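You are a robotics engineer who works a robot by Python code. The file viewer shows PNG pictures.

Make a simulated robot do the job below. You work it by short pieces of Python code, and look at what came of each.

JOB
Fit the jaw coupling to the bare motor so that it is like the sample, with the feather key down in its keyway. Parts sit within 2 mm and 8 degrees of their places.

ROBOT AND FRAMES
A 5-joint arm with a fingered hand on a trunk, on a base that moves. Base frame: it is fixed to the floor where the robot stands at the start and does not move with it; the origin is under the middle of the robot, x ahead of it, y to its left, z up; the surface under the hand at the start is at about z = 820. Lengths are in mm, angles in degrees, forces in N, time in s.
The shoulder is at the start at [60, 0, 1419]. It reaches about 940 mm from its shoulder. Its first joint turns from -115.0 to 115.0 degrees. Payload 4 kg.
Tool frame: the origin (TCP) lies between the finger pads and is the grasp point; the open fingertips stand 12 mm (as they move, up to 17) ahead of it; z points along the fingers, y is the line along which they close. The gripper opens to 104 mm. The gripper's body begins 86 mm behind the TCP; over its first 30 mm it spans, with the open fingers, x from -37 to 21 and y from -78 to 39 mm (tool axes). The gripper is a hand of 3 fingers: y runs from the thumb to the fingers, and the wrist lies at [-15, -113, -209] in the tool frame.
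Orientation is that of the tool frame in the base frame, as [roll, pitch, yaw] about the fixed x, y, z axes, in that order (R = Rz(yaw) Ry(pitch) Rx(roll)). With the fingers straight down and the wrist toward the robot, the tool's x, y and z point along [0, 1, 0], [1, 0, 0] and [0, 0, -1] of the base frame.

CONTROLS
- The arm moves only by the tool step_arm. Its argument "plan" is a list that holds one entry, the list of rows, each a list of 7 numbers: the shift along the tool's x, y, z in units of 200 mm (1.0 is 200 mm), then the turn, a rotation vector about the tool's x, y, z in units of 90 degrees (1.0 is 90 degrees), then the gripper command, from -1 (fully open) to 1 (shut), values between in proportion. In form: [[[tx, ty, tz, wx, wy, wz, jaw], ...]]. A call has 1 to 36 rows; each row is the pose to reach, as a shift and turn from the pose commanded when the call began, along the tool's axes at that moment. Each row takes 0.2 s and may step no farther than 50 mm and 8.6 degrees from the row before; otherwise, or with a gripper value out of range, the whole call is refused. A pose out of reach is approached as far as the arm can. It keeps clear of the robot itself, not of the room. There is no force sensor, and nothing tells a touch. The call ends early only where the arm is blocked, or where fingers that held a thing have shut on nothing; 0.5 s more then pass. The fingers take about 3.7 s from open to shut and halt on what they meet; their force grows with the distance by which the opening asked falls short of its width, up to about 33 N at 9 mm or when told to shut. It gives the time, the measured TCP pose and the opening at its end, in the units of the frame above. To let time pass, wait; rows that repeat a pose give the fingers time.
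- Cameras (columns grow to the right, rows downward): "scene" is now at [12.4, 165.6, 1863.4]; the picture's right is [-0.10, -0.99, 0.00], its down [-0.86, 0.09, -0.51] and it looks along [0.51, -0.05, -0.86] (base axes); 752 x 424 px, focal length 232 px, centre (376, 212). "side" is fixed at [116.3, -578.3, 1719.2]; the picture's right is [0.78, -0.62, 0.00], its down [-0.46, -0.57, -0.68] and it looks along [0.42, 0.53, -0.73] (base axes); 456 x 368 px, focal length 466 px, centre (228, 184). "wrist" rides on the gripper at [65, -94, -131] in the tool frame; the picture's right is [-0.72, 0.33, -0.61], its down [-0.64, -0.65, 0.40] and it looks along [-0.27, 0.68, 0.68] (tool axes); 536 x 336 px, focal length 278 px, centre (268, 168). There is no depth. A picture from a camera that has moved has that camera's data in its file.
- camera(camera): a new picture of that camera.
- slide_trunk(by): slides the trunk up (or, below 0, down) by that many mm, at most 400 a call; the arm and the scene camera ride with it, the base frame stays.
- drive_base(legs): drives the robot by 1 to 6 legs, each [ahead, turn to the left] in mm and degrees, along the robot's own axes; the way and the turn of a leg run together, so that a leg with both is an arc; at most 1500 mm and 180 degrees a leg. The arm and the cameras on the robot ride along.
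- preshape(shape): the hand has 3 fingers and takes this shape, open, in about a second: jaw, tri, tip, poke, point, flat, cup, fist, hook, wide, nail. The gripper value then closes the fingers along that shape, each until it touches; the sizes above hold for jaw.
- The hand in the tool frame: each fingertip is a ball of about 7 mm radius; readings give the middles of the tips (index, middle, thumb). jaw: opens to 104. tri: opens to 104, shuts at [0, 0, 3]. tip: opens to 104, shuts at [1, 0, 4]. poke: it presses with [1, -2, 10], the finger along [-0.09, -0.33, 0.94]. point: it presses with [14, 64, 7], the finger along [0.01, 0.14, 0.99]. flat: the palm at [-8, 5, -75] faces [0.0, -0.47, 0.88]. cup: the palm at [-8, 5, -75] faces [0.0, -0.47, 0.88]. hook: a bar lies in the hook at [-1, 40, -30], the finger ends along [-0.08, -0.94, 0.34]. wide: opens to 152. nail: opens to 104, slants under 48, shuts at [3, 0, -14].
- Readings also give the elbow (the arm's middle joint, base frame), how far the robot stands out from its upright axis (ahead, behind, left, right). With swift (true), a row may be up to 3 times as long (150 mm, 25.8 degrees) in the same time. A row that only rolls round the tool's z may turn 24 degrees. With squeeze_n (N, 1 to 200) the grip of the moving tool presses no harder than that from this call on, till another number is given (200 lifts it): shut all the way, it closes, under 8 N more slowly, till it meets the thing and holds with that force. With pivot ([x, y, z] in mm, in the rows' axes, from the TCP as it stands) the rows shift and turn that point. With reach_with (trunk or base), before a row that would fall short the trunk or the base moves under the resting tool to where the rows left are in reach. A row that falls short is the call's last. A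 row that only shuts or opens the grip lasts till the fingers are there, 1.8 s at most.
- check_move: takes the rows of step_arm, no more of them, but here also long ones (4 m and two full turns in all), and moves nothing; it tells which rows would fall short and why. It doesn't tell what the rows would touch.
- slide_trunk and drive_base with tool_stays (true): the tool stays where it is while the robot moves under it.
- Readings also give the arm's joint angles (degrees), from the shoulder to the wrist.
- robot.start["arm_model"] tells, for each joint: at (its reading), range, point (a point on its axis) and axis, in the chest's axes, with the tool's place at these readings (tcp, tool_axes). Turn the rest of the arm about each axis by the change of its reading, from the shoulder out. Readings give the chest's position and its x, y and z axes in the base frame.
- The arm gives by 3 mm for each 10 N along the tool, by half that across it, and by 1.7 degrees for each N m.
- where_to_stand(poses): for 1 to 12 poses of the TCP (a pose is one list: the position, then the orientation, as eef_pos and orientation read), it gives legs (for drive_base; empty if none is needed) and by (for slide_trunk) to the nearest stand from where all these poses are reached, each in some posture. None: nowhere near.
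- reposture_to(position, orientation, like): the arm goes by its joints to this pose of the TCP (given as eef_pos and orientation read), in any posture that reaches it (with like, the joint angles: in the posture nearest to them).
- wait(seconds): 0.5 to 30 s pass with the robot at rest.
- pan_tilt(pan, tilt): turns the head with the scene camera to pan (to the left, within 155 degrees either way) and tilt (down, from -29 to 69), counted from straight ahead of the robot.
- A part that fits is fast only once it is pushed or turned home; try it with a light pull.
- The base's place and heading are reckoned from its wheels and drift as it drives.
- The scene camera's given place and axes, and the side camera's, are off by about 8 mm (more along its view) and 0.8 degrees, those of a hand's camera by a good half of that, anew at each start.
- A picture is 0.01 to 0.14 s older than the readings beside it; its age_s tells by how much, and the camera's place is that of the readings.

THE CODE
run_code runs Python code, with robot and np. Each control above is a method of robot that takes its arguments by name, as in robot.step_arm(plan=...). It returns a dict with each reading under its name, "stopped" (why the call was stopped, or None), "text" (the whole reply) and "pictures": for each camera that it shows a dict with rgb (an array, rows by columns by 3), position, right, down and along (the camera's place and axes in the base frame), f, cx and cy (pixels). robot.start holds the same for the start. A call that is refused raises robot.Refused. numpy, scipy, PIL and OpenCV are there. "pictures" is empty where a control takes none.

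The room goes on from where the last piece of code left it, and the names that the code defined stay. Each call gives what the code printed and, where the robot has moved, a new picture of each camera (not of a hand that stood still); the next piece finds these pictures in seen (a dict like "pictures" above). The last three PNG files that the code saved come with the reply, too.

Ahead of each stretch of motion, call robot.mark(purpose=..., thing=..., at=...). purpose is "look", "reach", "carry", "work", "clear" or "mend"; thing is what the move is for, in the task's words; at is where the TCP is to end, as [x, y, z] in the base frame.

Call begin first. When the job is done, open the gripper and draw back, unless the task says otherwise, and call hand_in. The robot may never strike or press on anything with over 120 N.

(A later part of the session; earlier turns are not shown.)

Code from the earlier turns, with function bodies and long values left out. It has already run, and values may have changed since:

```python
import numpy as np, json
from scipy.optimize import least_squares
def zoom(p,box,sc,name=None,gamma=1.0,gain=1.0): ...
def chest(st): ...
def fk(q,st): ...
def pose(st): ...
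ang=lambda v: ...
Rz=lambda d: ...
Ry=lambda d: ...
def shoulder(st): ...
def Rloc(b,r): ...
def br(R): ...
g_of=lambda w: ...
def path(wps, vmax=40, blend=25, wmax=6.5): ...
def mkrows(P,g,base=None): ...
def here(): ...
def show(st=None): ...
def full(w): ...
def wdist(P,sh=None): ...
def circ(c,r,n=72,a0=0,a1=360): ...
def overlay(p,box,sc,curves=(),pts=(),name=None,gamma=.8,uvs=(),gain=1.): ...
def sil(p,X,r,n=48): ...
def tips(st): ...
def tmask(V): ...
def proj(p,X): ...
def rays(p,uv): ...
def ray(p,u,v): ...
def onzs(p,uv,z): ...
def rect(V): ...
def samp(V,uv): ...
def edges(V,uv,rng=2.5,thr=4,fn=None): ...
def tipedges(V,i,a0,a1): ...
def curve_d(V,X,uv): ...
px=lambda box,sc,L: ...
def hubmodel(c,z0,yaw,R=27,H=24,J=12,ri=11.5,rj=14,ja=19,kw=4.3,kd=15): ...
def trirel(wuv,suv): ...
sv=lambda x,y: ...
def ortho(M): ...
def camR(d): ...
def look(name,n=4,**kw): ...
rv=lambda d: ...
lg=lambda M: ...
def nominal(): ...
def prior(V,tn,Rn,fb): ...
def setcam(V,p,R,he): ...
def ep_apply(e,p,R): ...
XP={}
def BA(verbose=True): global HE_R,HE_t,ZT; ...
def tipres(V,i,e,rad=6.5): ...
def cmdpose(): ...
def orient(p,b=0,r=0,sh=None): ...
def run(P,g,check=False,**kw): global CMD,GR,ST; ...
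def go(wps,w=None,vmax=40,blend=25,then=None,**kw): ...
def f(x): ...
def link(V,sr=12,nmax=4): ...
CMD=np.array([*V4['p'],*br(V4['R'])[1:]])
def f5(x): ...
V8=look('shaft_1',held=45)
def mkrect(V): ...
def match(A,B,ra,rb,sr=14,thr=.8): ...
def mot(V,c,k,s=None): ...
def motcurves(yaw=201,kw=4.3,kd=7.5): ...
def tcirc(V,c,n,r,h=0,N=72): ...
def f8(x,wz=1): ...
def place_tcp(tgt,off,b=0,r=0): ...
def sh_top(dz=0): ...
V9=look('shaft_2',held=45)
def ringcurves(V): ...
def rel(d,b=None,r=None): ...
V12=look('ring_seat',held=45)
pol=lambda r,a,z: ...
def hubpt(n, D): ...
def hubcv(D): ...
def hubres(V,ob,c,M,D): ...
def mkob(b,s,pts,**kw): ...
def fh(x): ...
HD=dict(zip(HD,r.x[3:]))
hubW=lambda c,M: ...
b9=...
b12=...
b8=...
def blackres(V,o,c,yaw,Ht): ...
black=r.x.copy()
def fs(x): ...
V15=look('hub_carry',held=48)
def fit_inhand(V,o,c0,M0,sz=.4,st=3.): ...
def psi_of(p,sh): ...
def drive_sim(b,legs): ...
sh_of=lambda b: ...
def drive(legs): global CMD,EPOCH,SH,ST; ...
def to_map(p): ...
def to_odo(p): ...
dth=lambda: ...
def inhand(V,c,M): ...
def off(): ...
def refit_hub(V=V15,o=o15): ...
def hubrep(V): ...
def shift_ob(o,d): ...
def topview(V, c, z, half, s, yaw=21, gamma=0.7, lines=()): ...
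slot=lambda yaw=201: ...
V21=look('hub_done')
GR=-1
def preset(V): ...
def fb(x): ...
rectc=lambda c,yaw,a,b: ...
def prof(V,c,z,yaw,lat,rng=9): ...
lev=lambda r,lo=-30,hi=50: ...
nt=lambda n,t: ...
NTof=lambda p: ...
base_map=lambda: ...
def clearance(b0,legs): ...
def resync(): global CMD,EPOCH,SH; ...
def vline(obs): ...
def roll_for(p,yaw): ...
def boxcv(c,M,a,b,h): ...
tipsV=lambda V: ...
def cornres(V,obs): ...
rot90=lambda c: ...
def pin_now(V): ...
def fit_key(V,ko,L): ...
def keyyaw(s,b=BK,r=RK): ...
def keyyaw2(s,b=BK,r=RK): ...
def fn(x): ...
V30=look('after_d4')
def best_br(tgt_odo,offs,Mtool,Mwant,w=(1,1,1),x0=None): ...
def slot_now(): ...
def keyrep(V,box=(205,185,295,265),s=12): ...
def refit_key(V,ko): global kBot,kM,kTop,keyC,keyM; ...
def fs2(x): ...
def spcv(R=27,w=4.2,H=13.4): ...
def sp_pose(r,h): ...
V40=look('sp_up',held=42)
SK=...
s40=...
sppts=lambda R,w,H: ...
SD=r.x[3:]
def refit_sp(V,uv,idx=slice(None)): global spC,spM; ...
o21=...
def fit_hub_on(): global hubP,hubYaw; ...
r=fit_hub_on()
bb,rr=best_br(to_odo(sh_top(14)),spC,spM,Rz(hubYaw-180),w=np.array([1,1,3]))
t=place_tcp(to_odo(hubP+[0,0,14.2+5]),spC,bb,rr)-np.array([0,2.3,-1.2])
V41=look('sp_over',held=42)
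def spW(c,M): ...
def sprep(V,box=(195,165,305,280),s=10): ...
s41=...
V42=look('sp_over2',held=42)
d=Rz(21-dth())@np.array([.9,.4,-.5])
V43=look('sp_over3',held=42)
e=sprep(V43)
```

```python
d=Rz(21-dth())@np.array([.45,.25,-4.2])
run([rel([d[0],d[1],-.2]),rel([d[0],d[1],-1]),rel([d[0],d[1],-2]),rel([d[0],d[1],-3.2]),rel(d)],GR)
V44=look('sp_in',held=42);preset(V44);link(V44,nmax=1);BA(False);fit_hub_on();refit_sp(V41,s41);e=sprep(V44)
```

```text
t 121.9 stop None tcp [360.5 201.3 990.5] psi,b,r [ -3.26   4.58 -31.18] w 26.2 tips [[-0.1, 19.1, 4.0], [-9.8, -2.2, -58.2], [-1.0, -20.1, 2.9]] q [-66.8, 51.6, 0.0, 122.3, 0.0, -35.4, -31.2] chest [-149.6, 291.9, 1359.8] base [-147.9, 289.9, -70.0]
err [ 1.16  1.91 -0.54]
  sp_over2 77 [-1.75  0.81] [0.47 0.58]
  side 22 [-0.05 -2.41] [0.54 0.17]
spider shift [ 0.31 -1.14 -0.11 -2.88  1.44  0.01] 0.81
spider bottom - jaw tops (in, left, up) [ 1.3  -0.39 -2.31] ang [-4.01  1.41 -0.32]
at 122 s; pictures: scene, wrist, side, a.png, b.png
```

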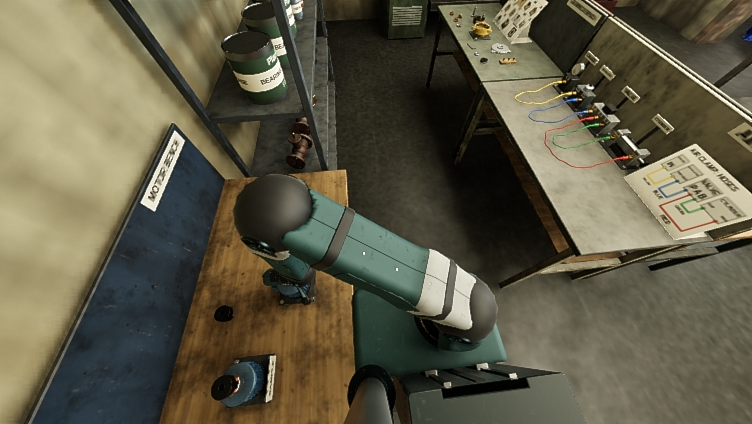

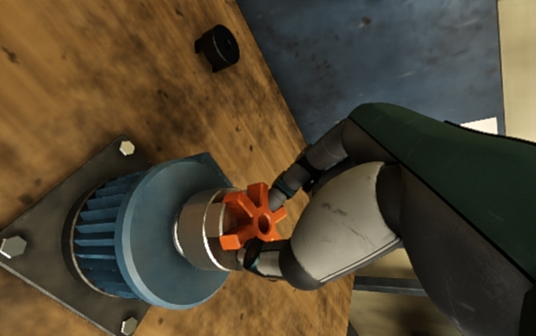

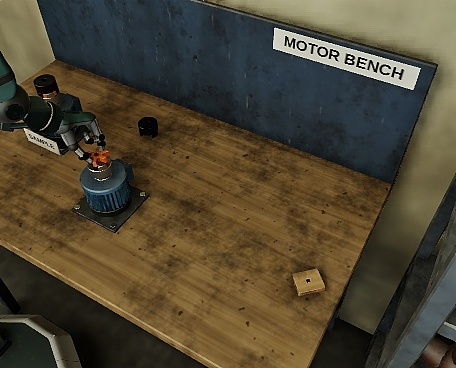

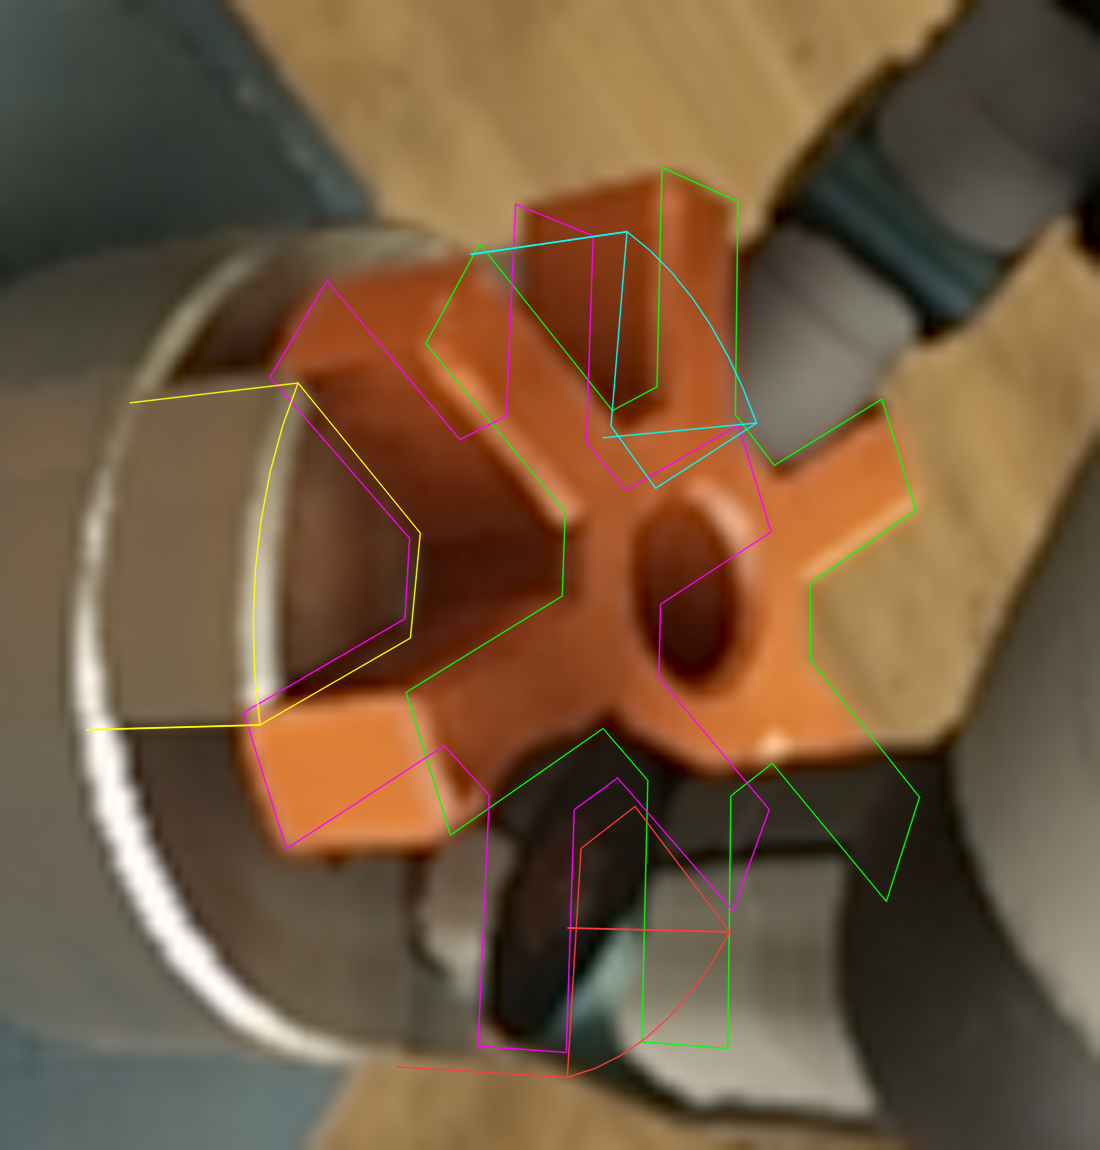

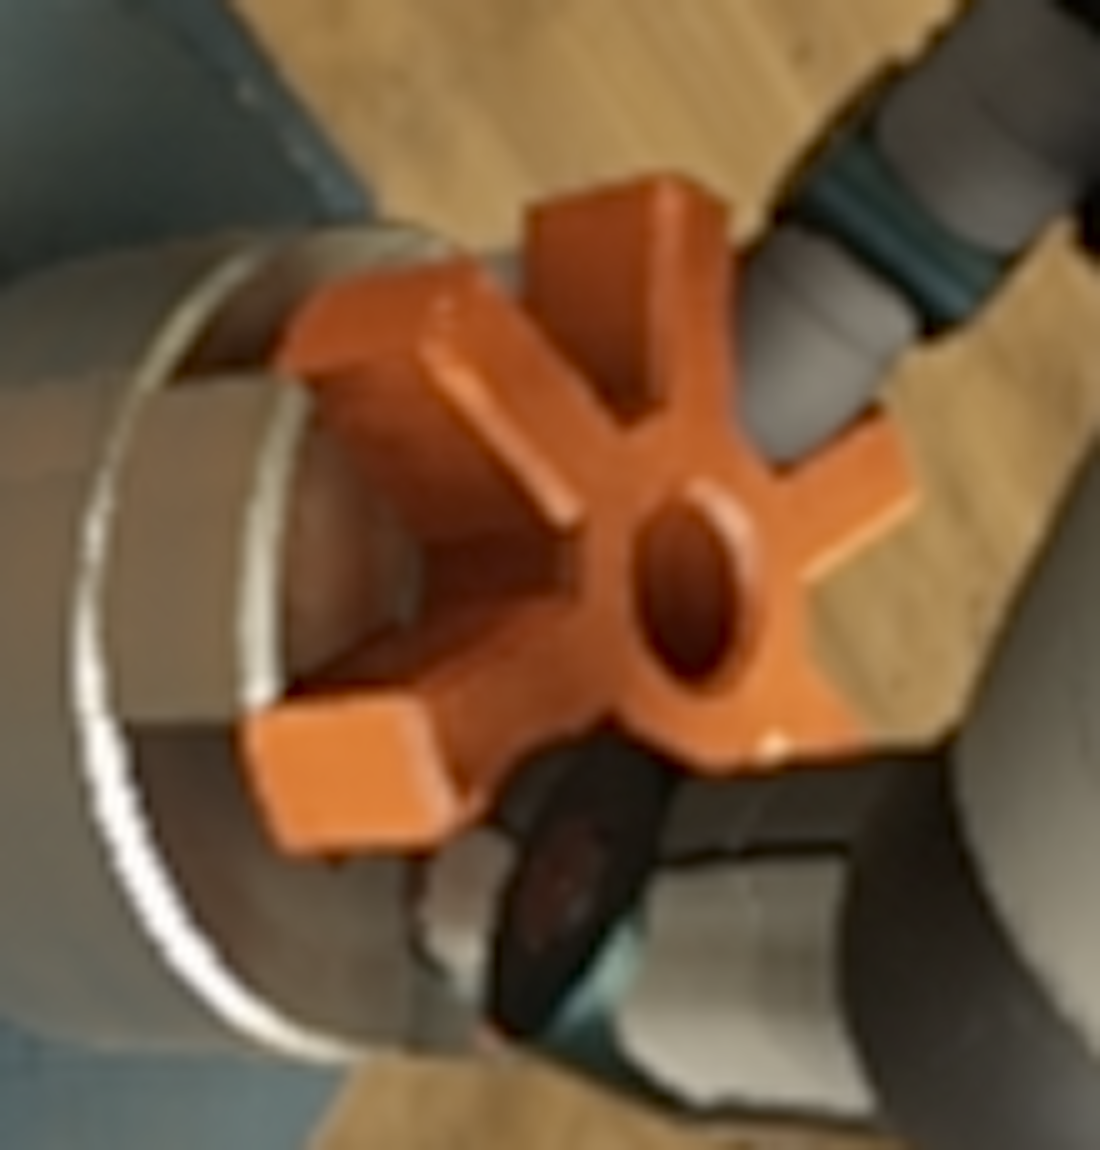

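```python
d=Rz(21-dth())@np.array([-.7,.2,-2.2])
run([rel([d[0],d[1],-.7]),rel([d[0],d[1],-1.5]),rel(d)],GR)
V45=look('sp_in2',held=42);preset(V45);link(V45,nmax=1);BA(False);fit_hub_on();refit_sp(V41,s41);e=sprep(V45)
```

```text
t 122.6 stop None tcp [360.  201.5 990.1] psi,b,r [ -3.13   4.88 -31.15] w 26.2 tips [[-0.1, 19.1, 4.0], [-9.8, -2.2, -58.2], [-1.0, -19.5, 3.1]] q [-66.9, 51.8, 0.0, 122.5, 0.0, -36.3, -31.2] chest [-150.3, 291.0, 1359.5] base [-147.9, 289.9, -70.0]
err [1.38 2.17 1.26]
  sp_over2 77 [-0.24  0.83] [0.15 0.33]
  side 23 [ 2.14 -2.76] [0.21 0.34]
spider shift [ 0.31 -1.14 -0.11 -2.88  1.44  0.01] 0.81
spider bottom - jaw tops (in, left, up) [ 1.15 -0.05 -2.48] ang [-4.14  1.   -0.32]
at 123 s; pictures: scene, wrist, side, a.png, b.png
```

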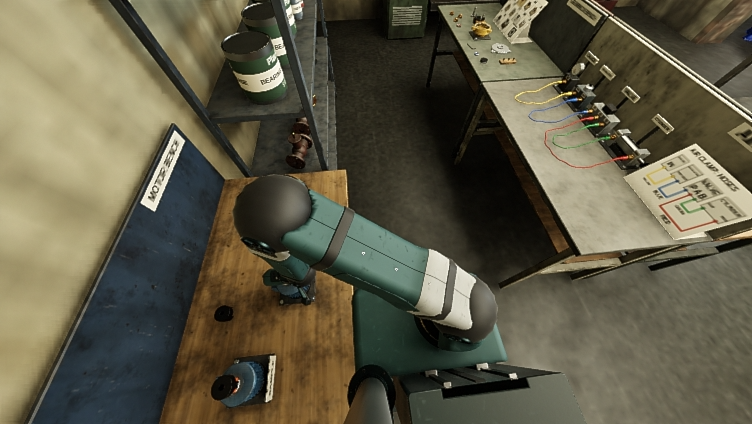

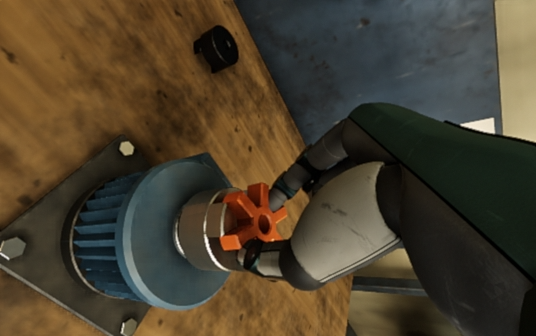

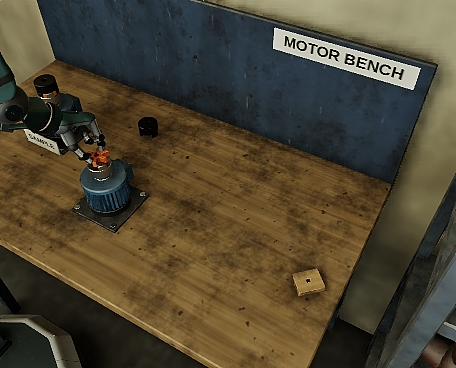

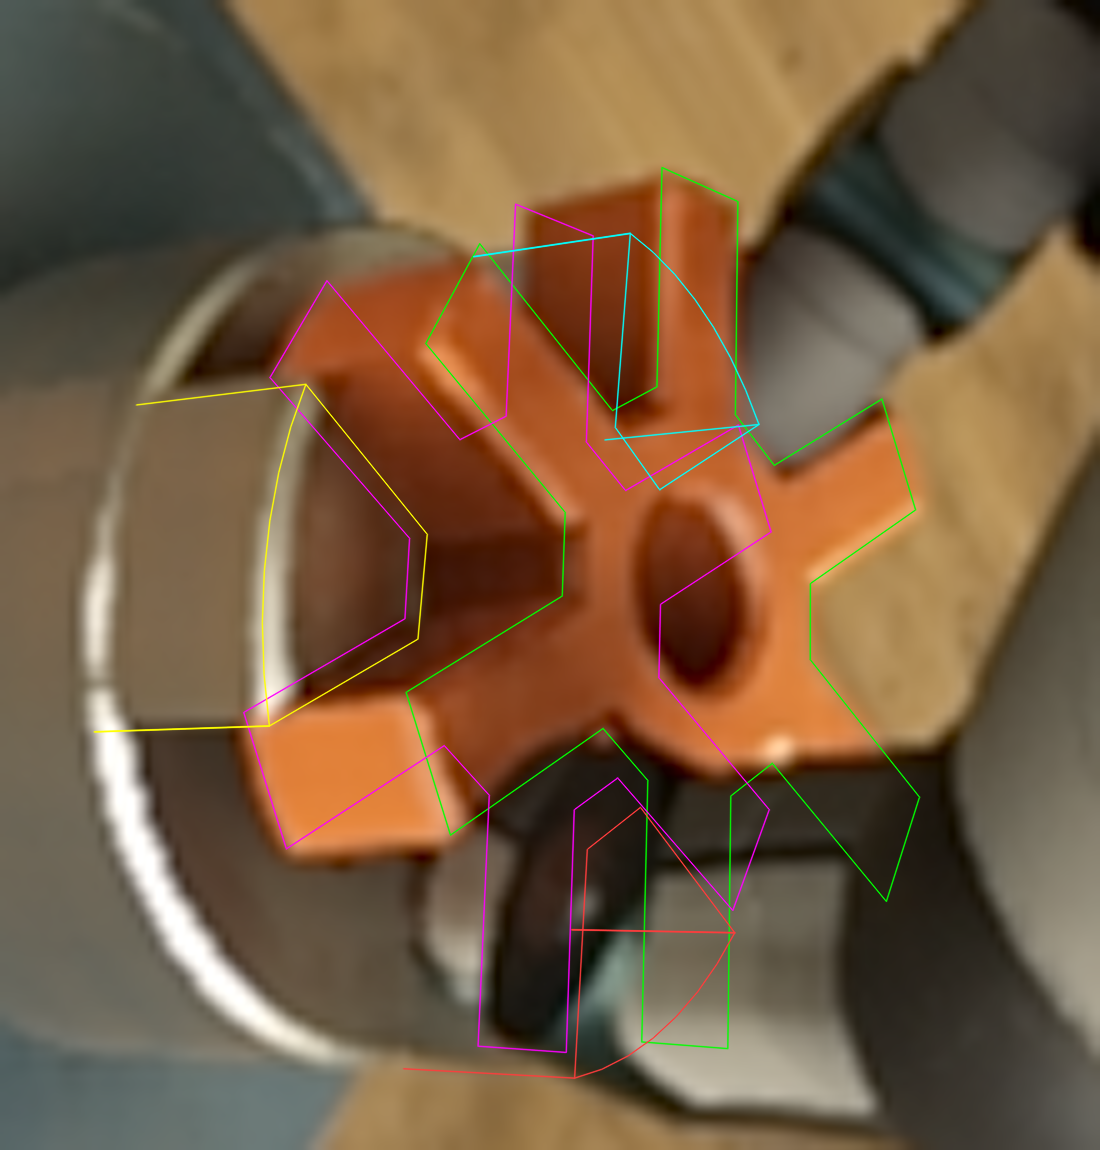

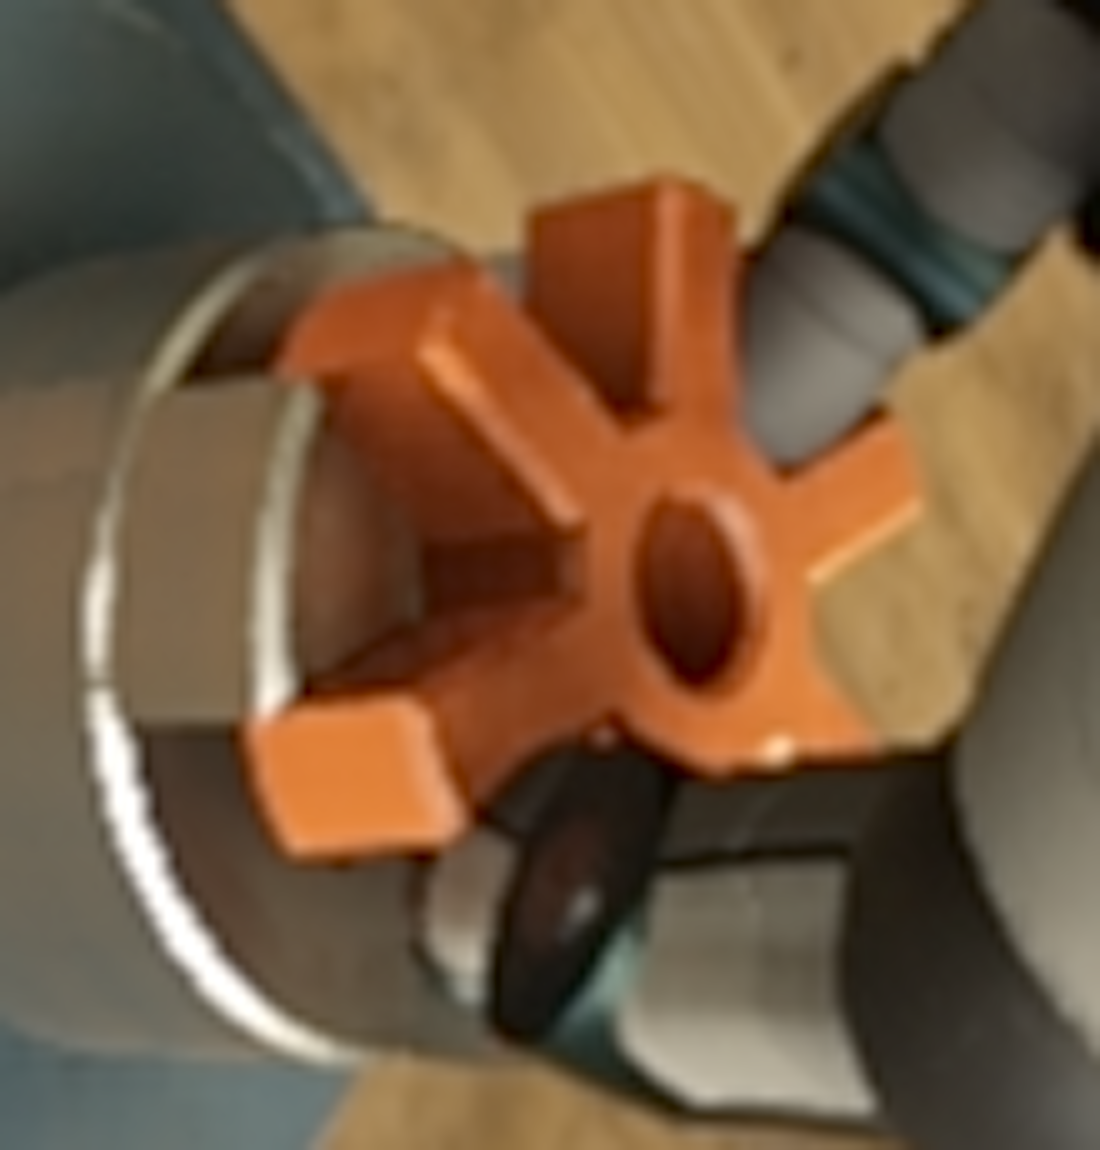

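```python
d=Rz(21-dth())@np.array([-.4,0,1.8])
robot.mark(purpose='clear',thing='orange spider',at=[float(v) for v in CMD[:3]+d])
run([rel(d*[1,1,.5]),rel(d),rel(d)],[GR,GR,g_of(40)])
V46=look('sp_rel',held=42);preset(V46);link(V46,nmax=1);BA(False);fit_hub_on()
overlay(V46,(185,165,305,285),9,spW(hubP,Rz(hubYaw-180))[:1]+hubW(hubP-[0,0,HD['H']],Rz(hubYaw))[4:],[],'a.png',.7);
```

```text
t 124.3 stop None tcp [359.2 202.3 989.8] psi,b,r [ -3.29   4.32 -31.36] w 43.5 tips [[-0.8, 30.3, 3.7], [-9.4, -3.5, -48.7], [0.2, -28.6, 2.9]] q [-66.8, 51.8, 0.0, 122.4, 0.0, -35.6, -31.3] chest [-150.9, 290.9, 1359.8] base [-147.9, 289.9, -70.0]
err [ 0.96  3.1  -0.84]
  sp_over2 79 [-1.45 -0.19] [0.48 0.52]
  side 22 [ 0.26 -3.53] [0.5  0.25]
at 124 s; pictures: scene, wrist, side, a.png
```

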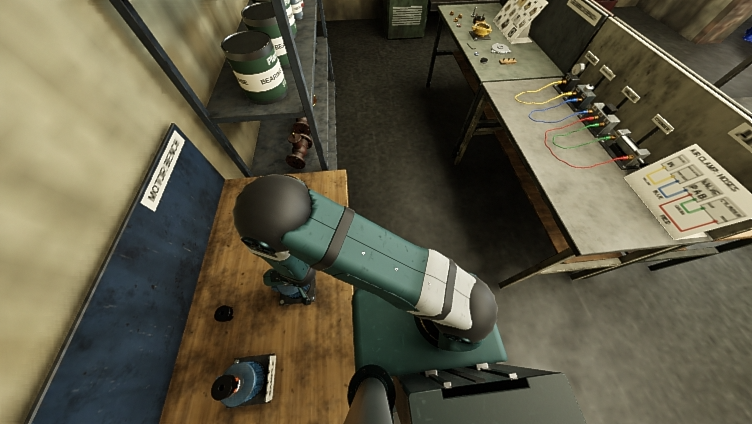

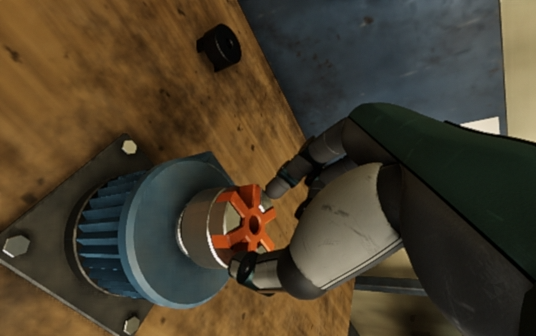

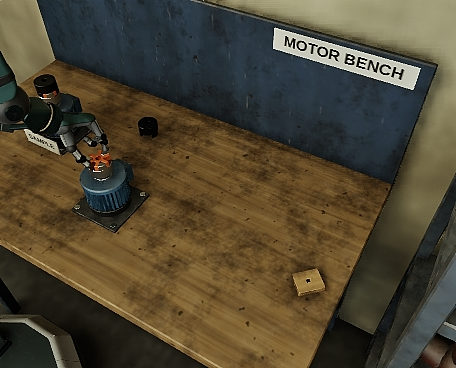

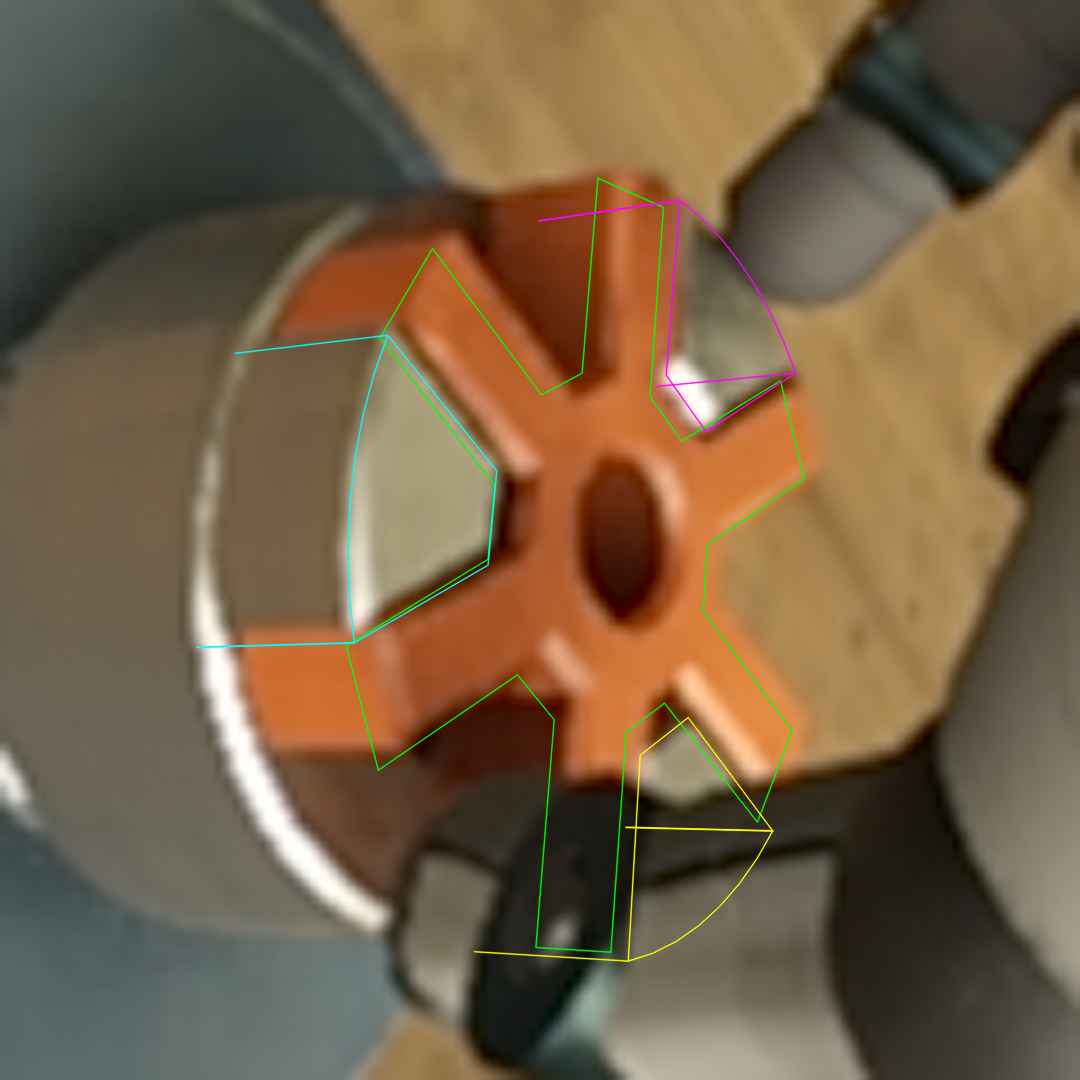

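```python
s46=px((185,165),9,[(615,165),(672,188),(487,205),(455,228),(408,318),(275,335),(325,255),(382,622),(412,742),(233,630),(272,750),(793,378),(822,470)])
r=least_squares(lambda x:(proj(V46,sppts(*SD)@(Rz(x[3])@rv([x[4],x[5],0])).T+x[:3])-s46).ravel(),[*hubP,21,0,0]);print('spider vs hub face',Rz(-21)@(r.x[:3]-hubP),r.x[3:],r.fun.std())
r=least_squares(lambda x:np.concatenate([blackres(V,o,x[:2],x[2],x[3]) for V,o in[(V8,b8),(V9,b9),(V12,b12)]]),black);black=r.x.copy();print(black)
zoom(V30,(150,125,280,225),9,'a.png',.5);zoom(V21,(108,15,174,81),14,'b.png',.45)
bq=to_odo([*black[:2],844]);mq=to_odo(hubP+[0,0,25])
for r1 in(-10,-15,-20,-25,-30,-35,12):
    b1=lev(r1);Rp=orient(bq,b1,r1);Rq=orient(mq,-74-b1,r1-180*np.sign(r1));d=lg(Rq@Rp.T);print(r1,'mismatch',round((d[2]+black[2]-(hubYaw-180)+60)%120-60,1),d[:2],wdist([(*bq,b1,r1),(*mq,-74-b1,r1-180*np.sign(r1))]))
```

```text
spider vs hub face [ 1.75 -1.04  0.73] [20.55 -0.96  2.09] 0.4689938602970888
[581.57 381.97 217.58  33.04]
-10 mismatch 3.0 [ 0.   -0.01] [689.13 627.39]
-15 mismatch 2.4 [ 0.   -0.01] [688.15 629.03]
-20 mismatch 1.7 [ 0.   -0.01] [686.51 631.85]
-25 mismatch 1.1 [ 0.   -0.01] [684.21 635.89]
-30 mismatch 0.4 [ 0.   -0.01] [681.3  641.24]
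-35 mismatch -0.2 [ 0.   -0.01] [677.82 647.98]
12 mismatch 5.6 [ 0.   -0.01] [685.82 633.29]
at 124 s; pictures: a.png, b.png
```

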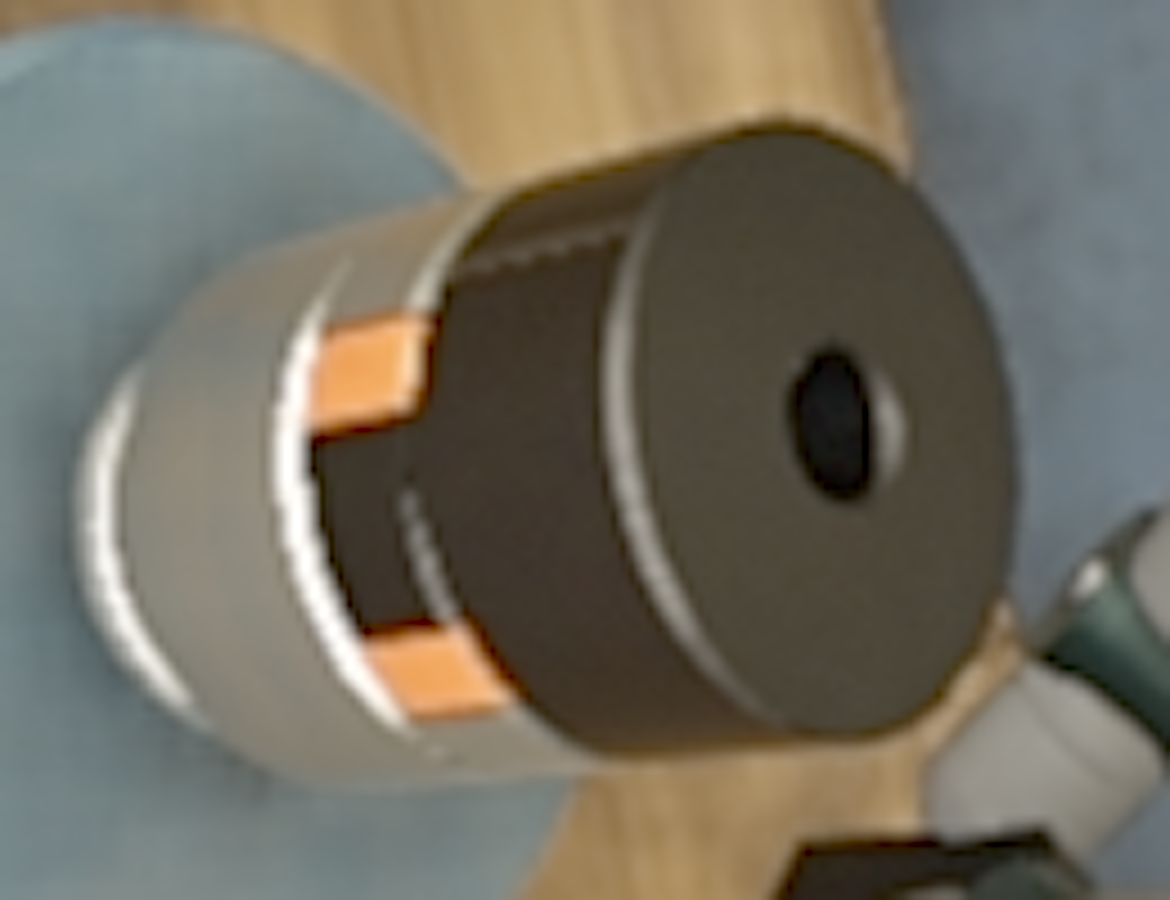

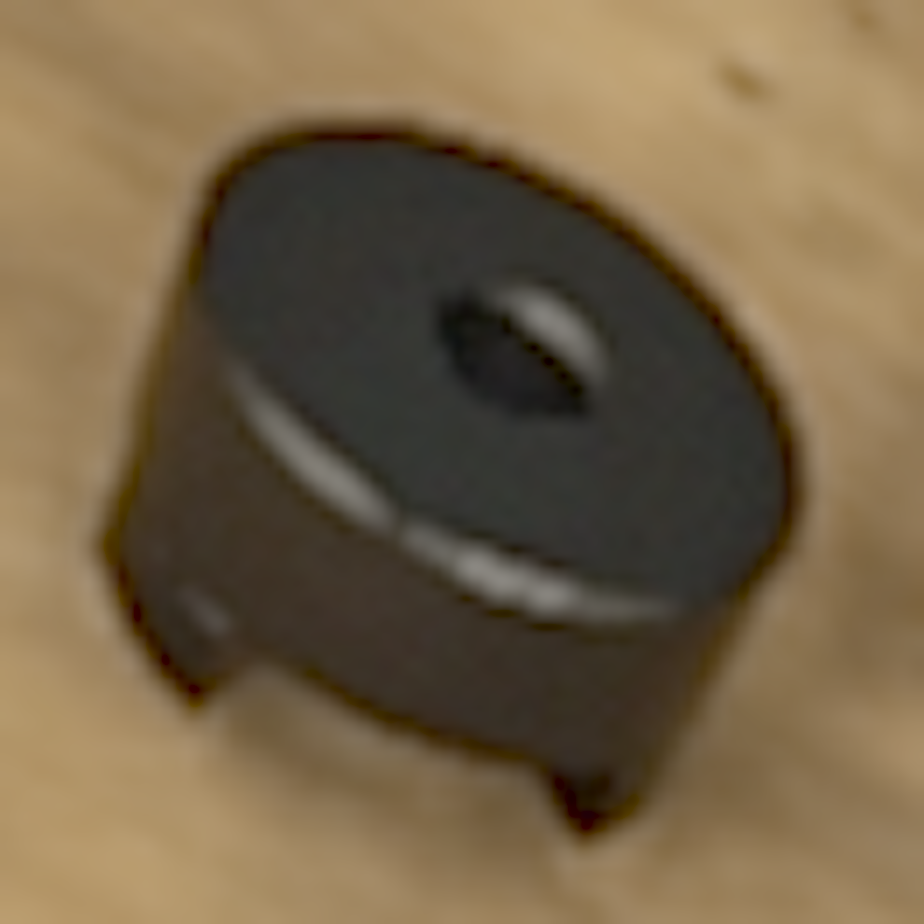

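```python
robot.mark(purpose='clear',thing='orange spider',at=[395,205,1030])
go([rel([0,0,22]),rel([38,8,42],lev(-25)+.3,-25)],vmax=22,blend=10,w=70)
V47=look('sp_done',n=6);preset(V47);link(V47,nmax=2);BA(False);fit_hub_on()
u=proj(V47,hubP).astype(int);bx47=(int(u[0]-50),int(u[1]-60),int(u[0]+70),int(min(336,u[1]+60)));print(bx47)
SD[2]=13.6
overlay(V47,bx47,9,spW(hubP,Rz(hubYaw-180))[:1]+hubW(hubP-[0,0,HD['H']],Rz(hubYaw))[4:],[],'a.png',.7);zoom(V47,bx47,9,'b.png',.7);
```

```text
t 125.9 stop None tcp [ 398.5  209.3 1030.7] psi,b,r [ -2.84   2.47 -24.69] w 68.8 tips [[0.2, 41.7, 4.2], [-8.9, -4.1, -47.1], [-0.1, -42.6, 2.9]] q [-67.4, 46.4, 0.0, 117.1, 0.0, -22.9, -24.6] chest [-150.9, 290.9, 1359.8] base [-147.9, 289.9, -70.0]
err [ 2.26  2.1  -1.94]
  key_done 104 [-1.49 -1.55] [0.23 0.21]
  side 50 [-0.28 -2.49] [0.54 0.26]
(117, 216, 237, 336)
at 126 s; pictures: scene, wrist, side, a.png, b.png
```

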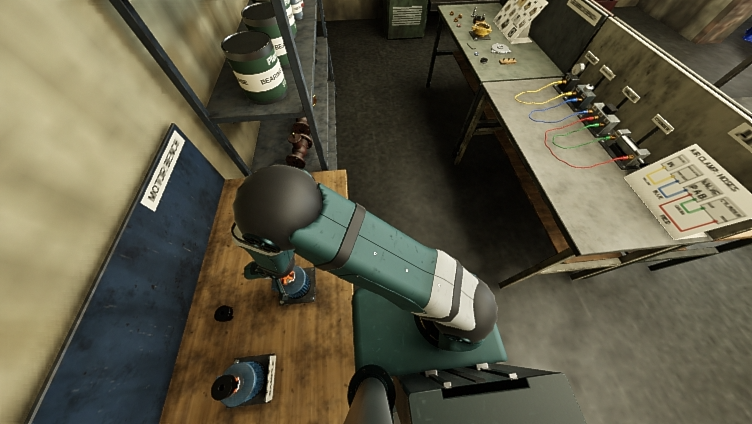

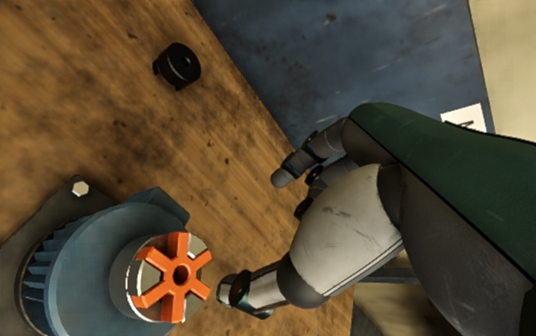

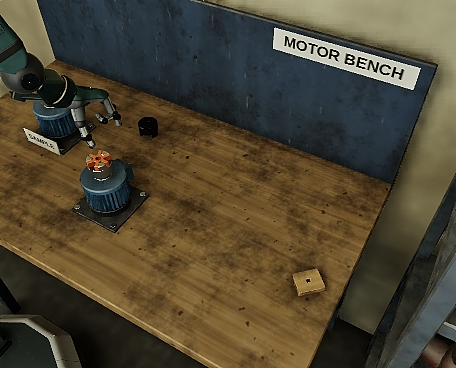

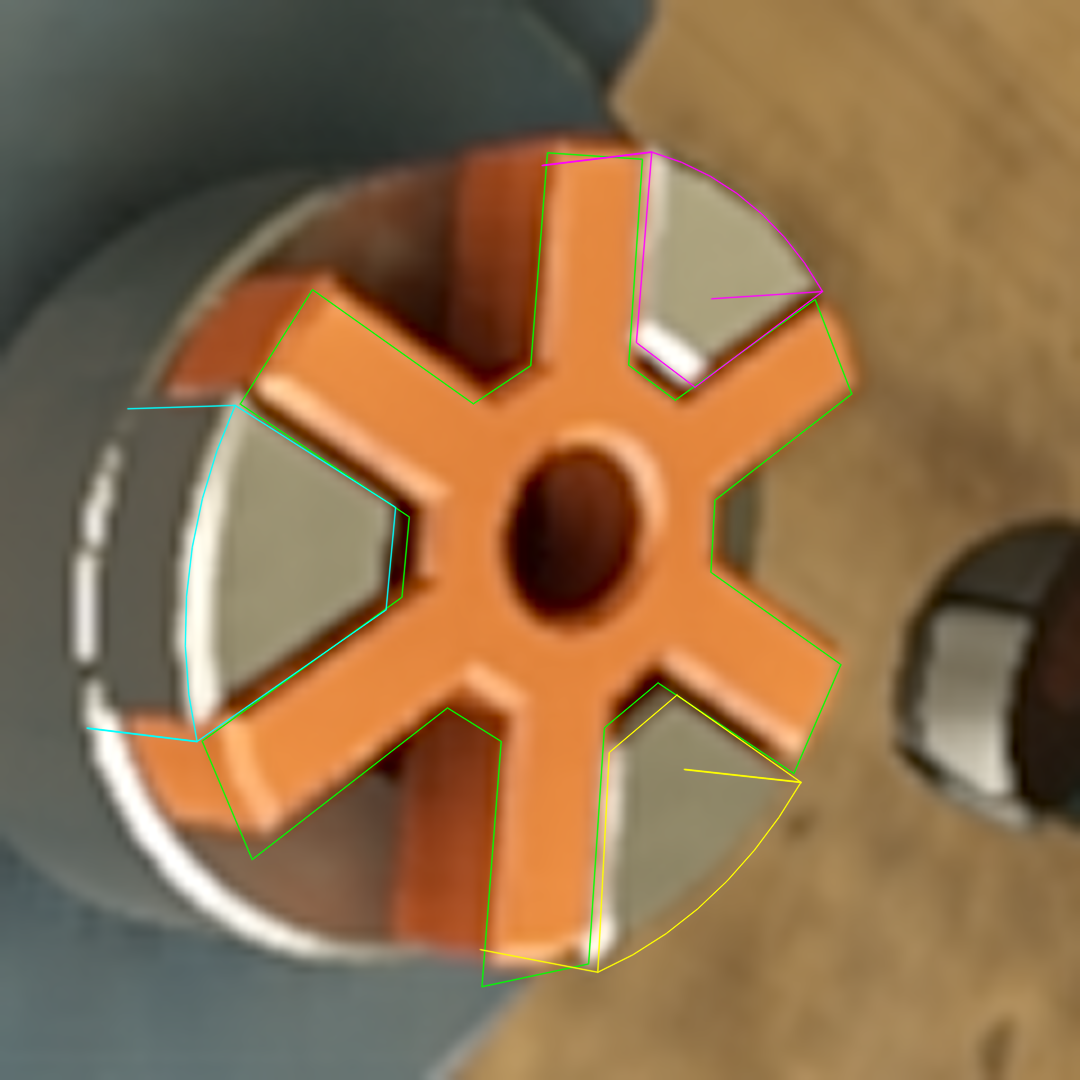

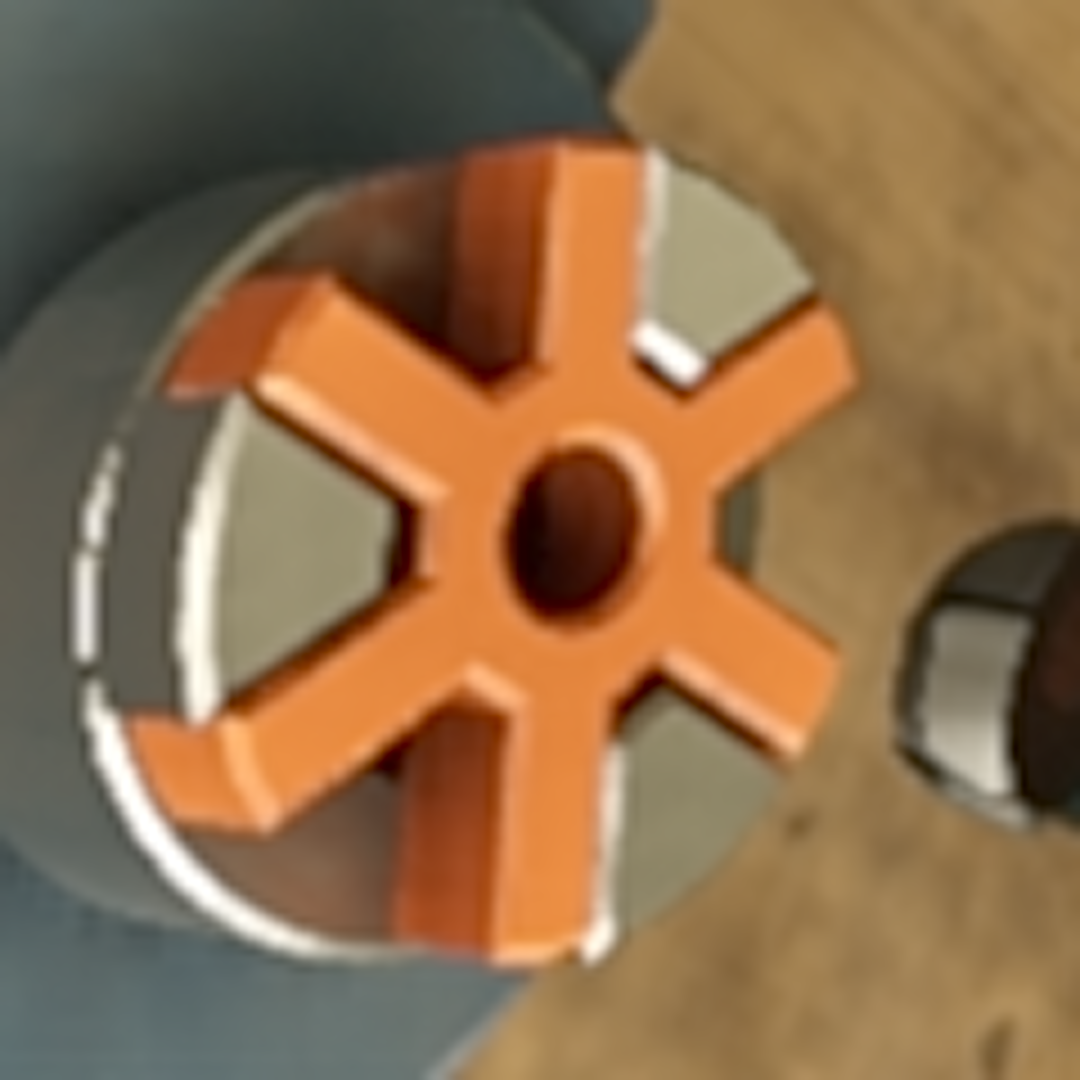

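```python
SK47=[(30,1,1),(30,-1,1),(30,1,0),(90,-1,1),(90,1,1),(90,1,0),(90,-1,0),(150,-1,1),(150,1,1),(150,-1,0),(150,1,0),(-30,1,1),(-30,-1,1),(-90,1,1),(-90,-1,1),(-150,-1,1),(-150,-1,0)]
s47=px(bx47[:2],9,[(556,135),(648,143),(458,150),(325,270),(253,385),(163,392),(232,283),(215,718),(265,835),(122,718),(170,828),(825,297),(862,388),(845,655),(798,762),(492,968),(392,948)])
def fit_spider_on():
    P47=lambda H:np.array([Rz(a)@[SD[0],s*SD[1],H*t] for a,s,t in SK47])
    def fn(x):
        M=(Rz(x[3])@rv([x[4],x[5],0])).T;return np.r_[(proj(V46,sppts(SD[0],SD[1],x[6])@M+x[:3])-s46).ravel(),(proj(V47,P47(x[6])@M+x[:3])-s47).ravel()]
    r=least_squares(fn,[*hubP,21,0,0,13]);print('spider vs hub face',Rz(-21)@(r.x[:3]-hubP),r.x[3:],r.fun.std());return r.x
spOn=fit_spider_on()
o47=mkob(bx47[:2],9,{'Fo+':(652,148),'Fo-':(822,288),'Fi+':(640,335),'Fi-':(700,382),'Lo-':(238,395),'Lo+':(198,728),'Li-':(398,500),'Li+':(388,595),'Ro-':(597,965),'Ro+':(792,778),'Ri-':(612,745),'Ri+':(678,692)},top=[(75,600),(130,825),(250,945),(340,965),(110,450),(260,240)])
r=least_squares(lambda x:hubres(V47,o47,np.array([x[0],x[1],XP['zs']-HD['H']-.1]),Rz(x[2]),dict(HD,J=x[3])),[358,209,201,14]);print('hub now',Rz(-21)[:2,:2]@(r.x[:2]-hubP[:2]),r.x[2:])
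```

```text
spider vs hub face [0.61 0.31 2.41] [20.69 -0.2   1.91 12.09] 0.4604649908890906
hub now [0.39 0.19] [201.08  14.15]
at 126 s; pictures: none, as the robot has not moved
```

```python
b=(150,125)
hb=px(b,9,[(120,540),(150,675),(140,390),(230,760)]);ht=px(b,9,[(276,460),(293,345),(305,610),(350,690),(400,738)])
bt=px(b,9,[(780,116),(900,180),(985,320),(1018,470),(975,650),(850,740),(604,400),(630,560),(690,665),(620,255)])
r=least_squares(lambda x:np.r_[curve_d(V30,circ((x[0],x[1],x[2]-HD['H']),HD['R']),hb),curve_d(V30,circ((x[0],x[1],x[2]),HD['R']),ht),curve_d(V30,circ((x[0],x[1],x[2]+x[3]),HD['R']),bt),(x[2]-hubP[2])*3],[396,560,964,34]);print('sample',r.x,r.fun.std());smp=r.x.copy()
arm=px(b,9,[(432,315),(418,415),(315,335),(305,440),(462,622),(512,700),(358,637),(412,722)]);K=[(150,-1,1),(150,1,1),(150,-1,0),(150,1,0),(210,-1,1),(210,1,1),(210,-1,0),(210,1,0)]
r=least_squares(lambda x:(proj(V30,np.array([Rz(a+x[0])@[SD[0],s*SD[1],x[1] if t else x[2]] for a,s,t in K])+smp[:3])-arm).ravel(),[21,14,0]);print('sample spider yaw, top, bottom',r.x,r.fun.std())
for V,uv,K in[(V46,s46[3:11],SK[3:11]),(V47,s47[3:11],SK47[3:11])]:
    r=least_squares(lambda x:(proj(V,np.array([Rz(a+x[0])@[SD[0],s*SD[1],x[1] if t else x[2]] for a,s,t in K])+hubP+pol(.8,21,0))-uv).ravel(),[21,14,0]);print('mine',r.x,r.fun.std())
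zoom(V15,(160,0,255,85),11,'a.png',.6);zoom(V46,(195,215,245,265),20,'b.png',.7);
```

```text
sample [380.1  540.08 964.09  38.78] 0.5794364240243126
sample spider yaw, top, bottom [20.94 16.45  2.73] 0.8429726053801551
mine [20.39 15.02  2.43] 0.5714214938539941
mine [20.84 14.17  2.33] 0.38276184929340346
at 126 s; pictures: a.png, b.png
```

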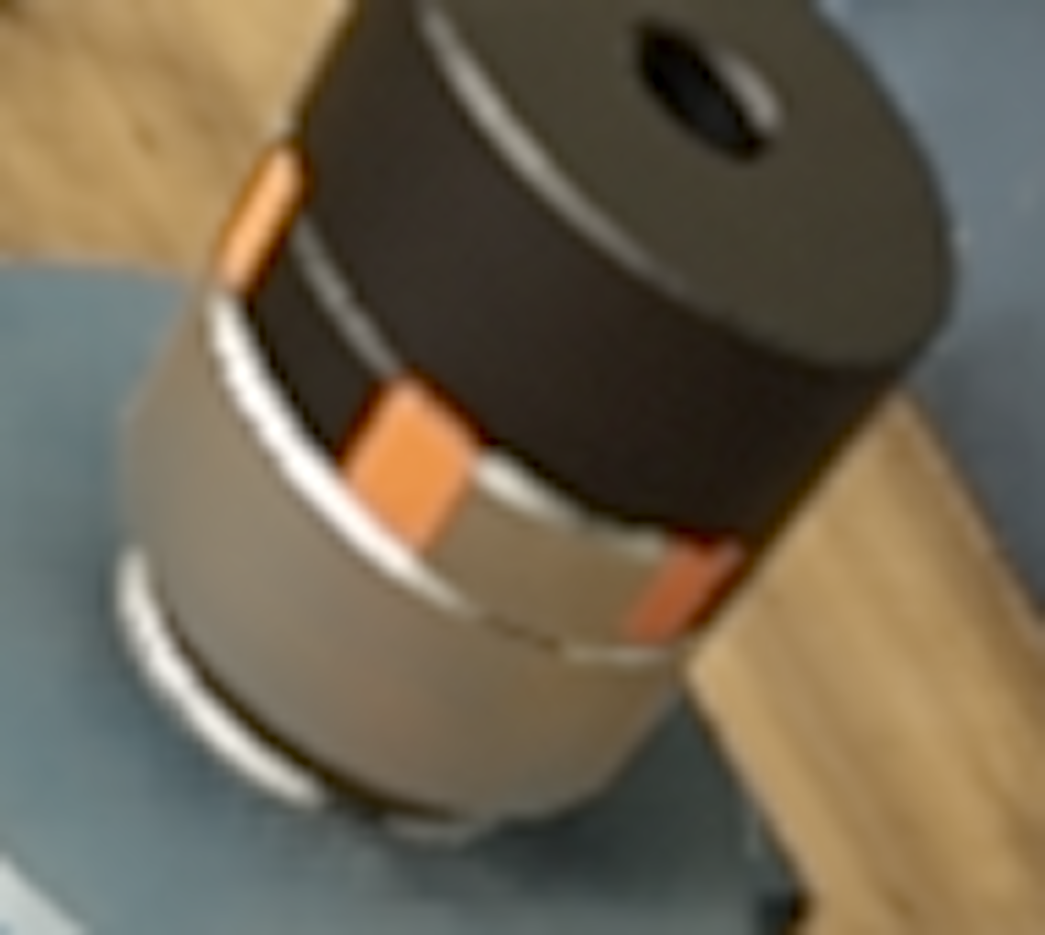

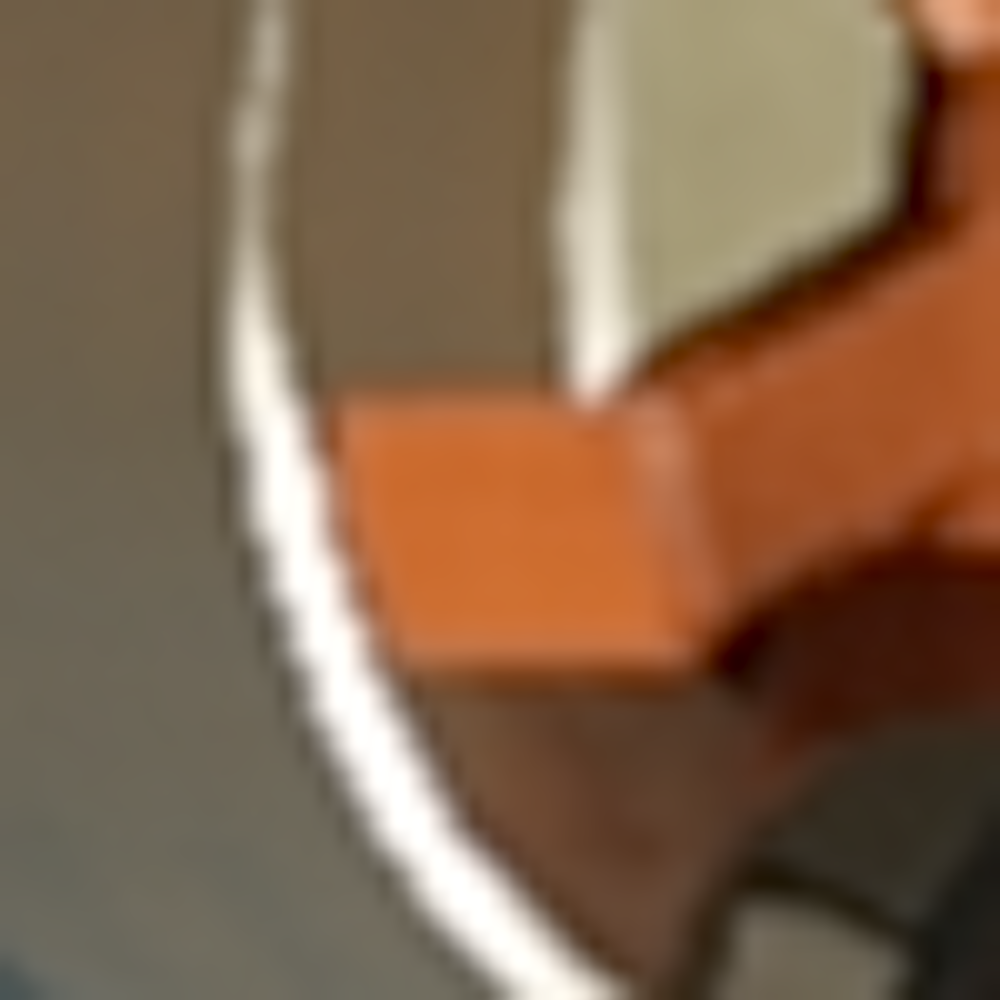

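```python
r1=-31.;b1=lev(r1);bq=to_odo([*black[:2],848]);mq=to_odo(hubP+[0,0,28])
P=[np.array([*CMD[:3],b1,r1]),np.array([*bq,b1,r1]),np.array([bq[0]-5,bq[1],930,b1,r1])]
for u in np.linspace(0,1,27)[1:]: P.append(P[2]*(1-u)+u*np.array([mq[0],mq[1],1035,-74-b1,r1+180]))
P.append(np.array([*mq,-74-b1,r1+180]))
run(P,GR,check=True)
```

```text
30 every row is in reach
fingertips at the last pose, as now bent (base frame): [[321.0, 188.0, 987.0], [368.0, 195.0, 1037.0], [402.0, 216.0, 987.0]]
at 126 s; pictures: scene, wrist, side
```

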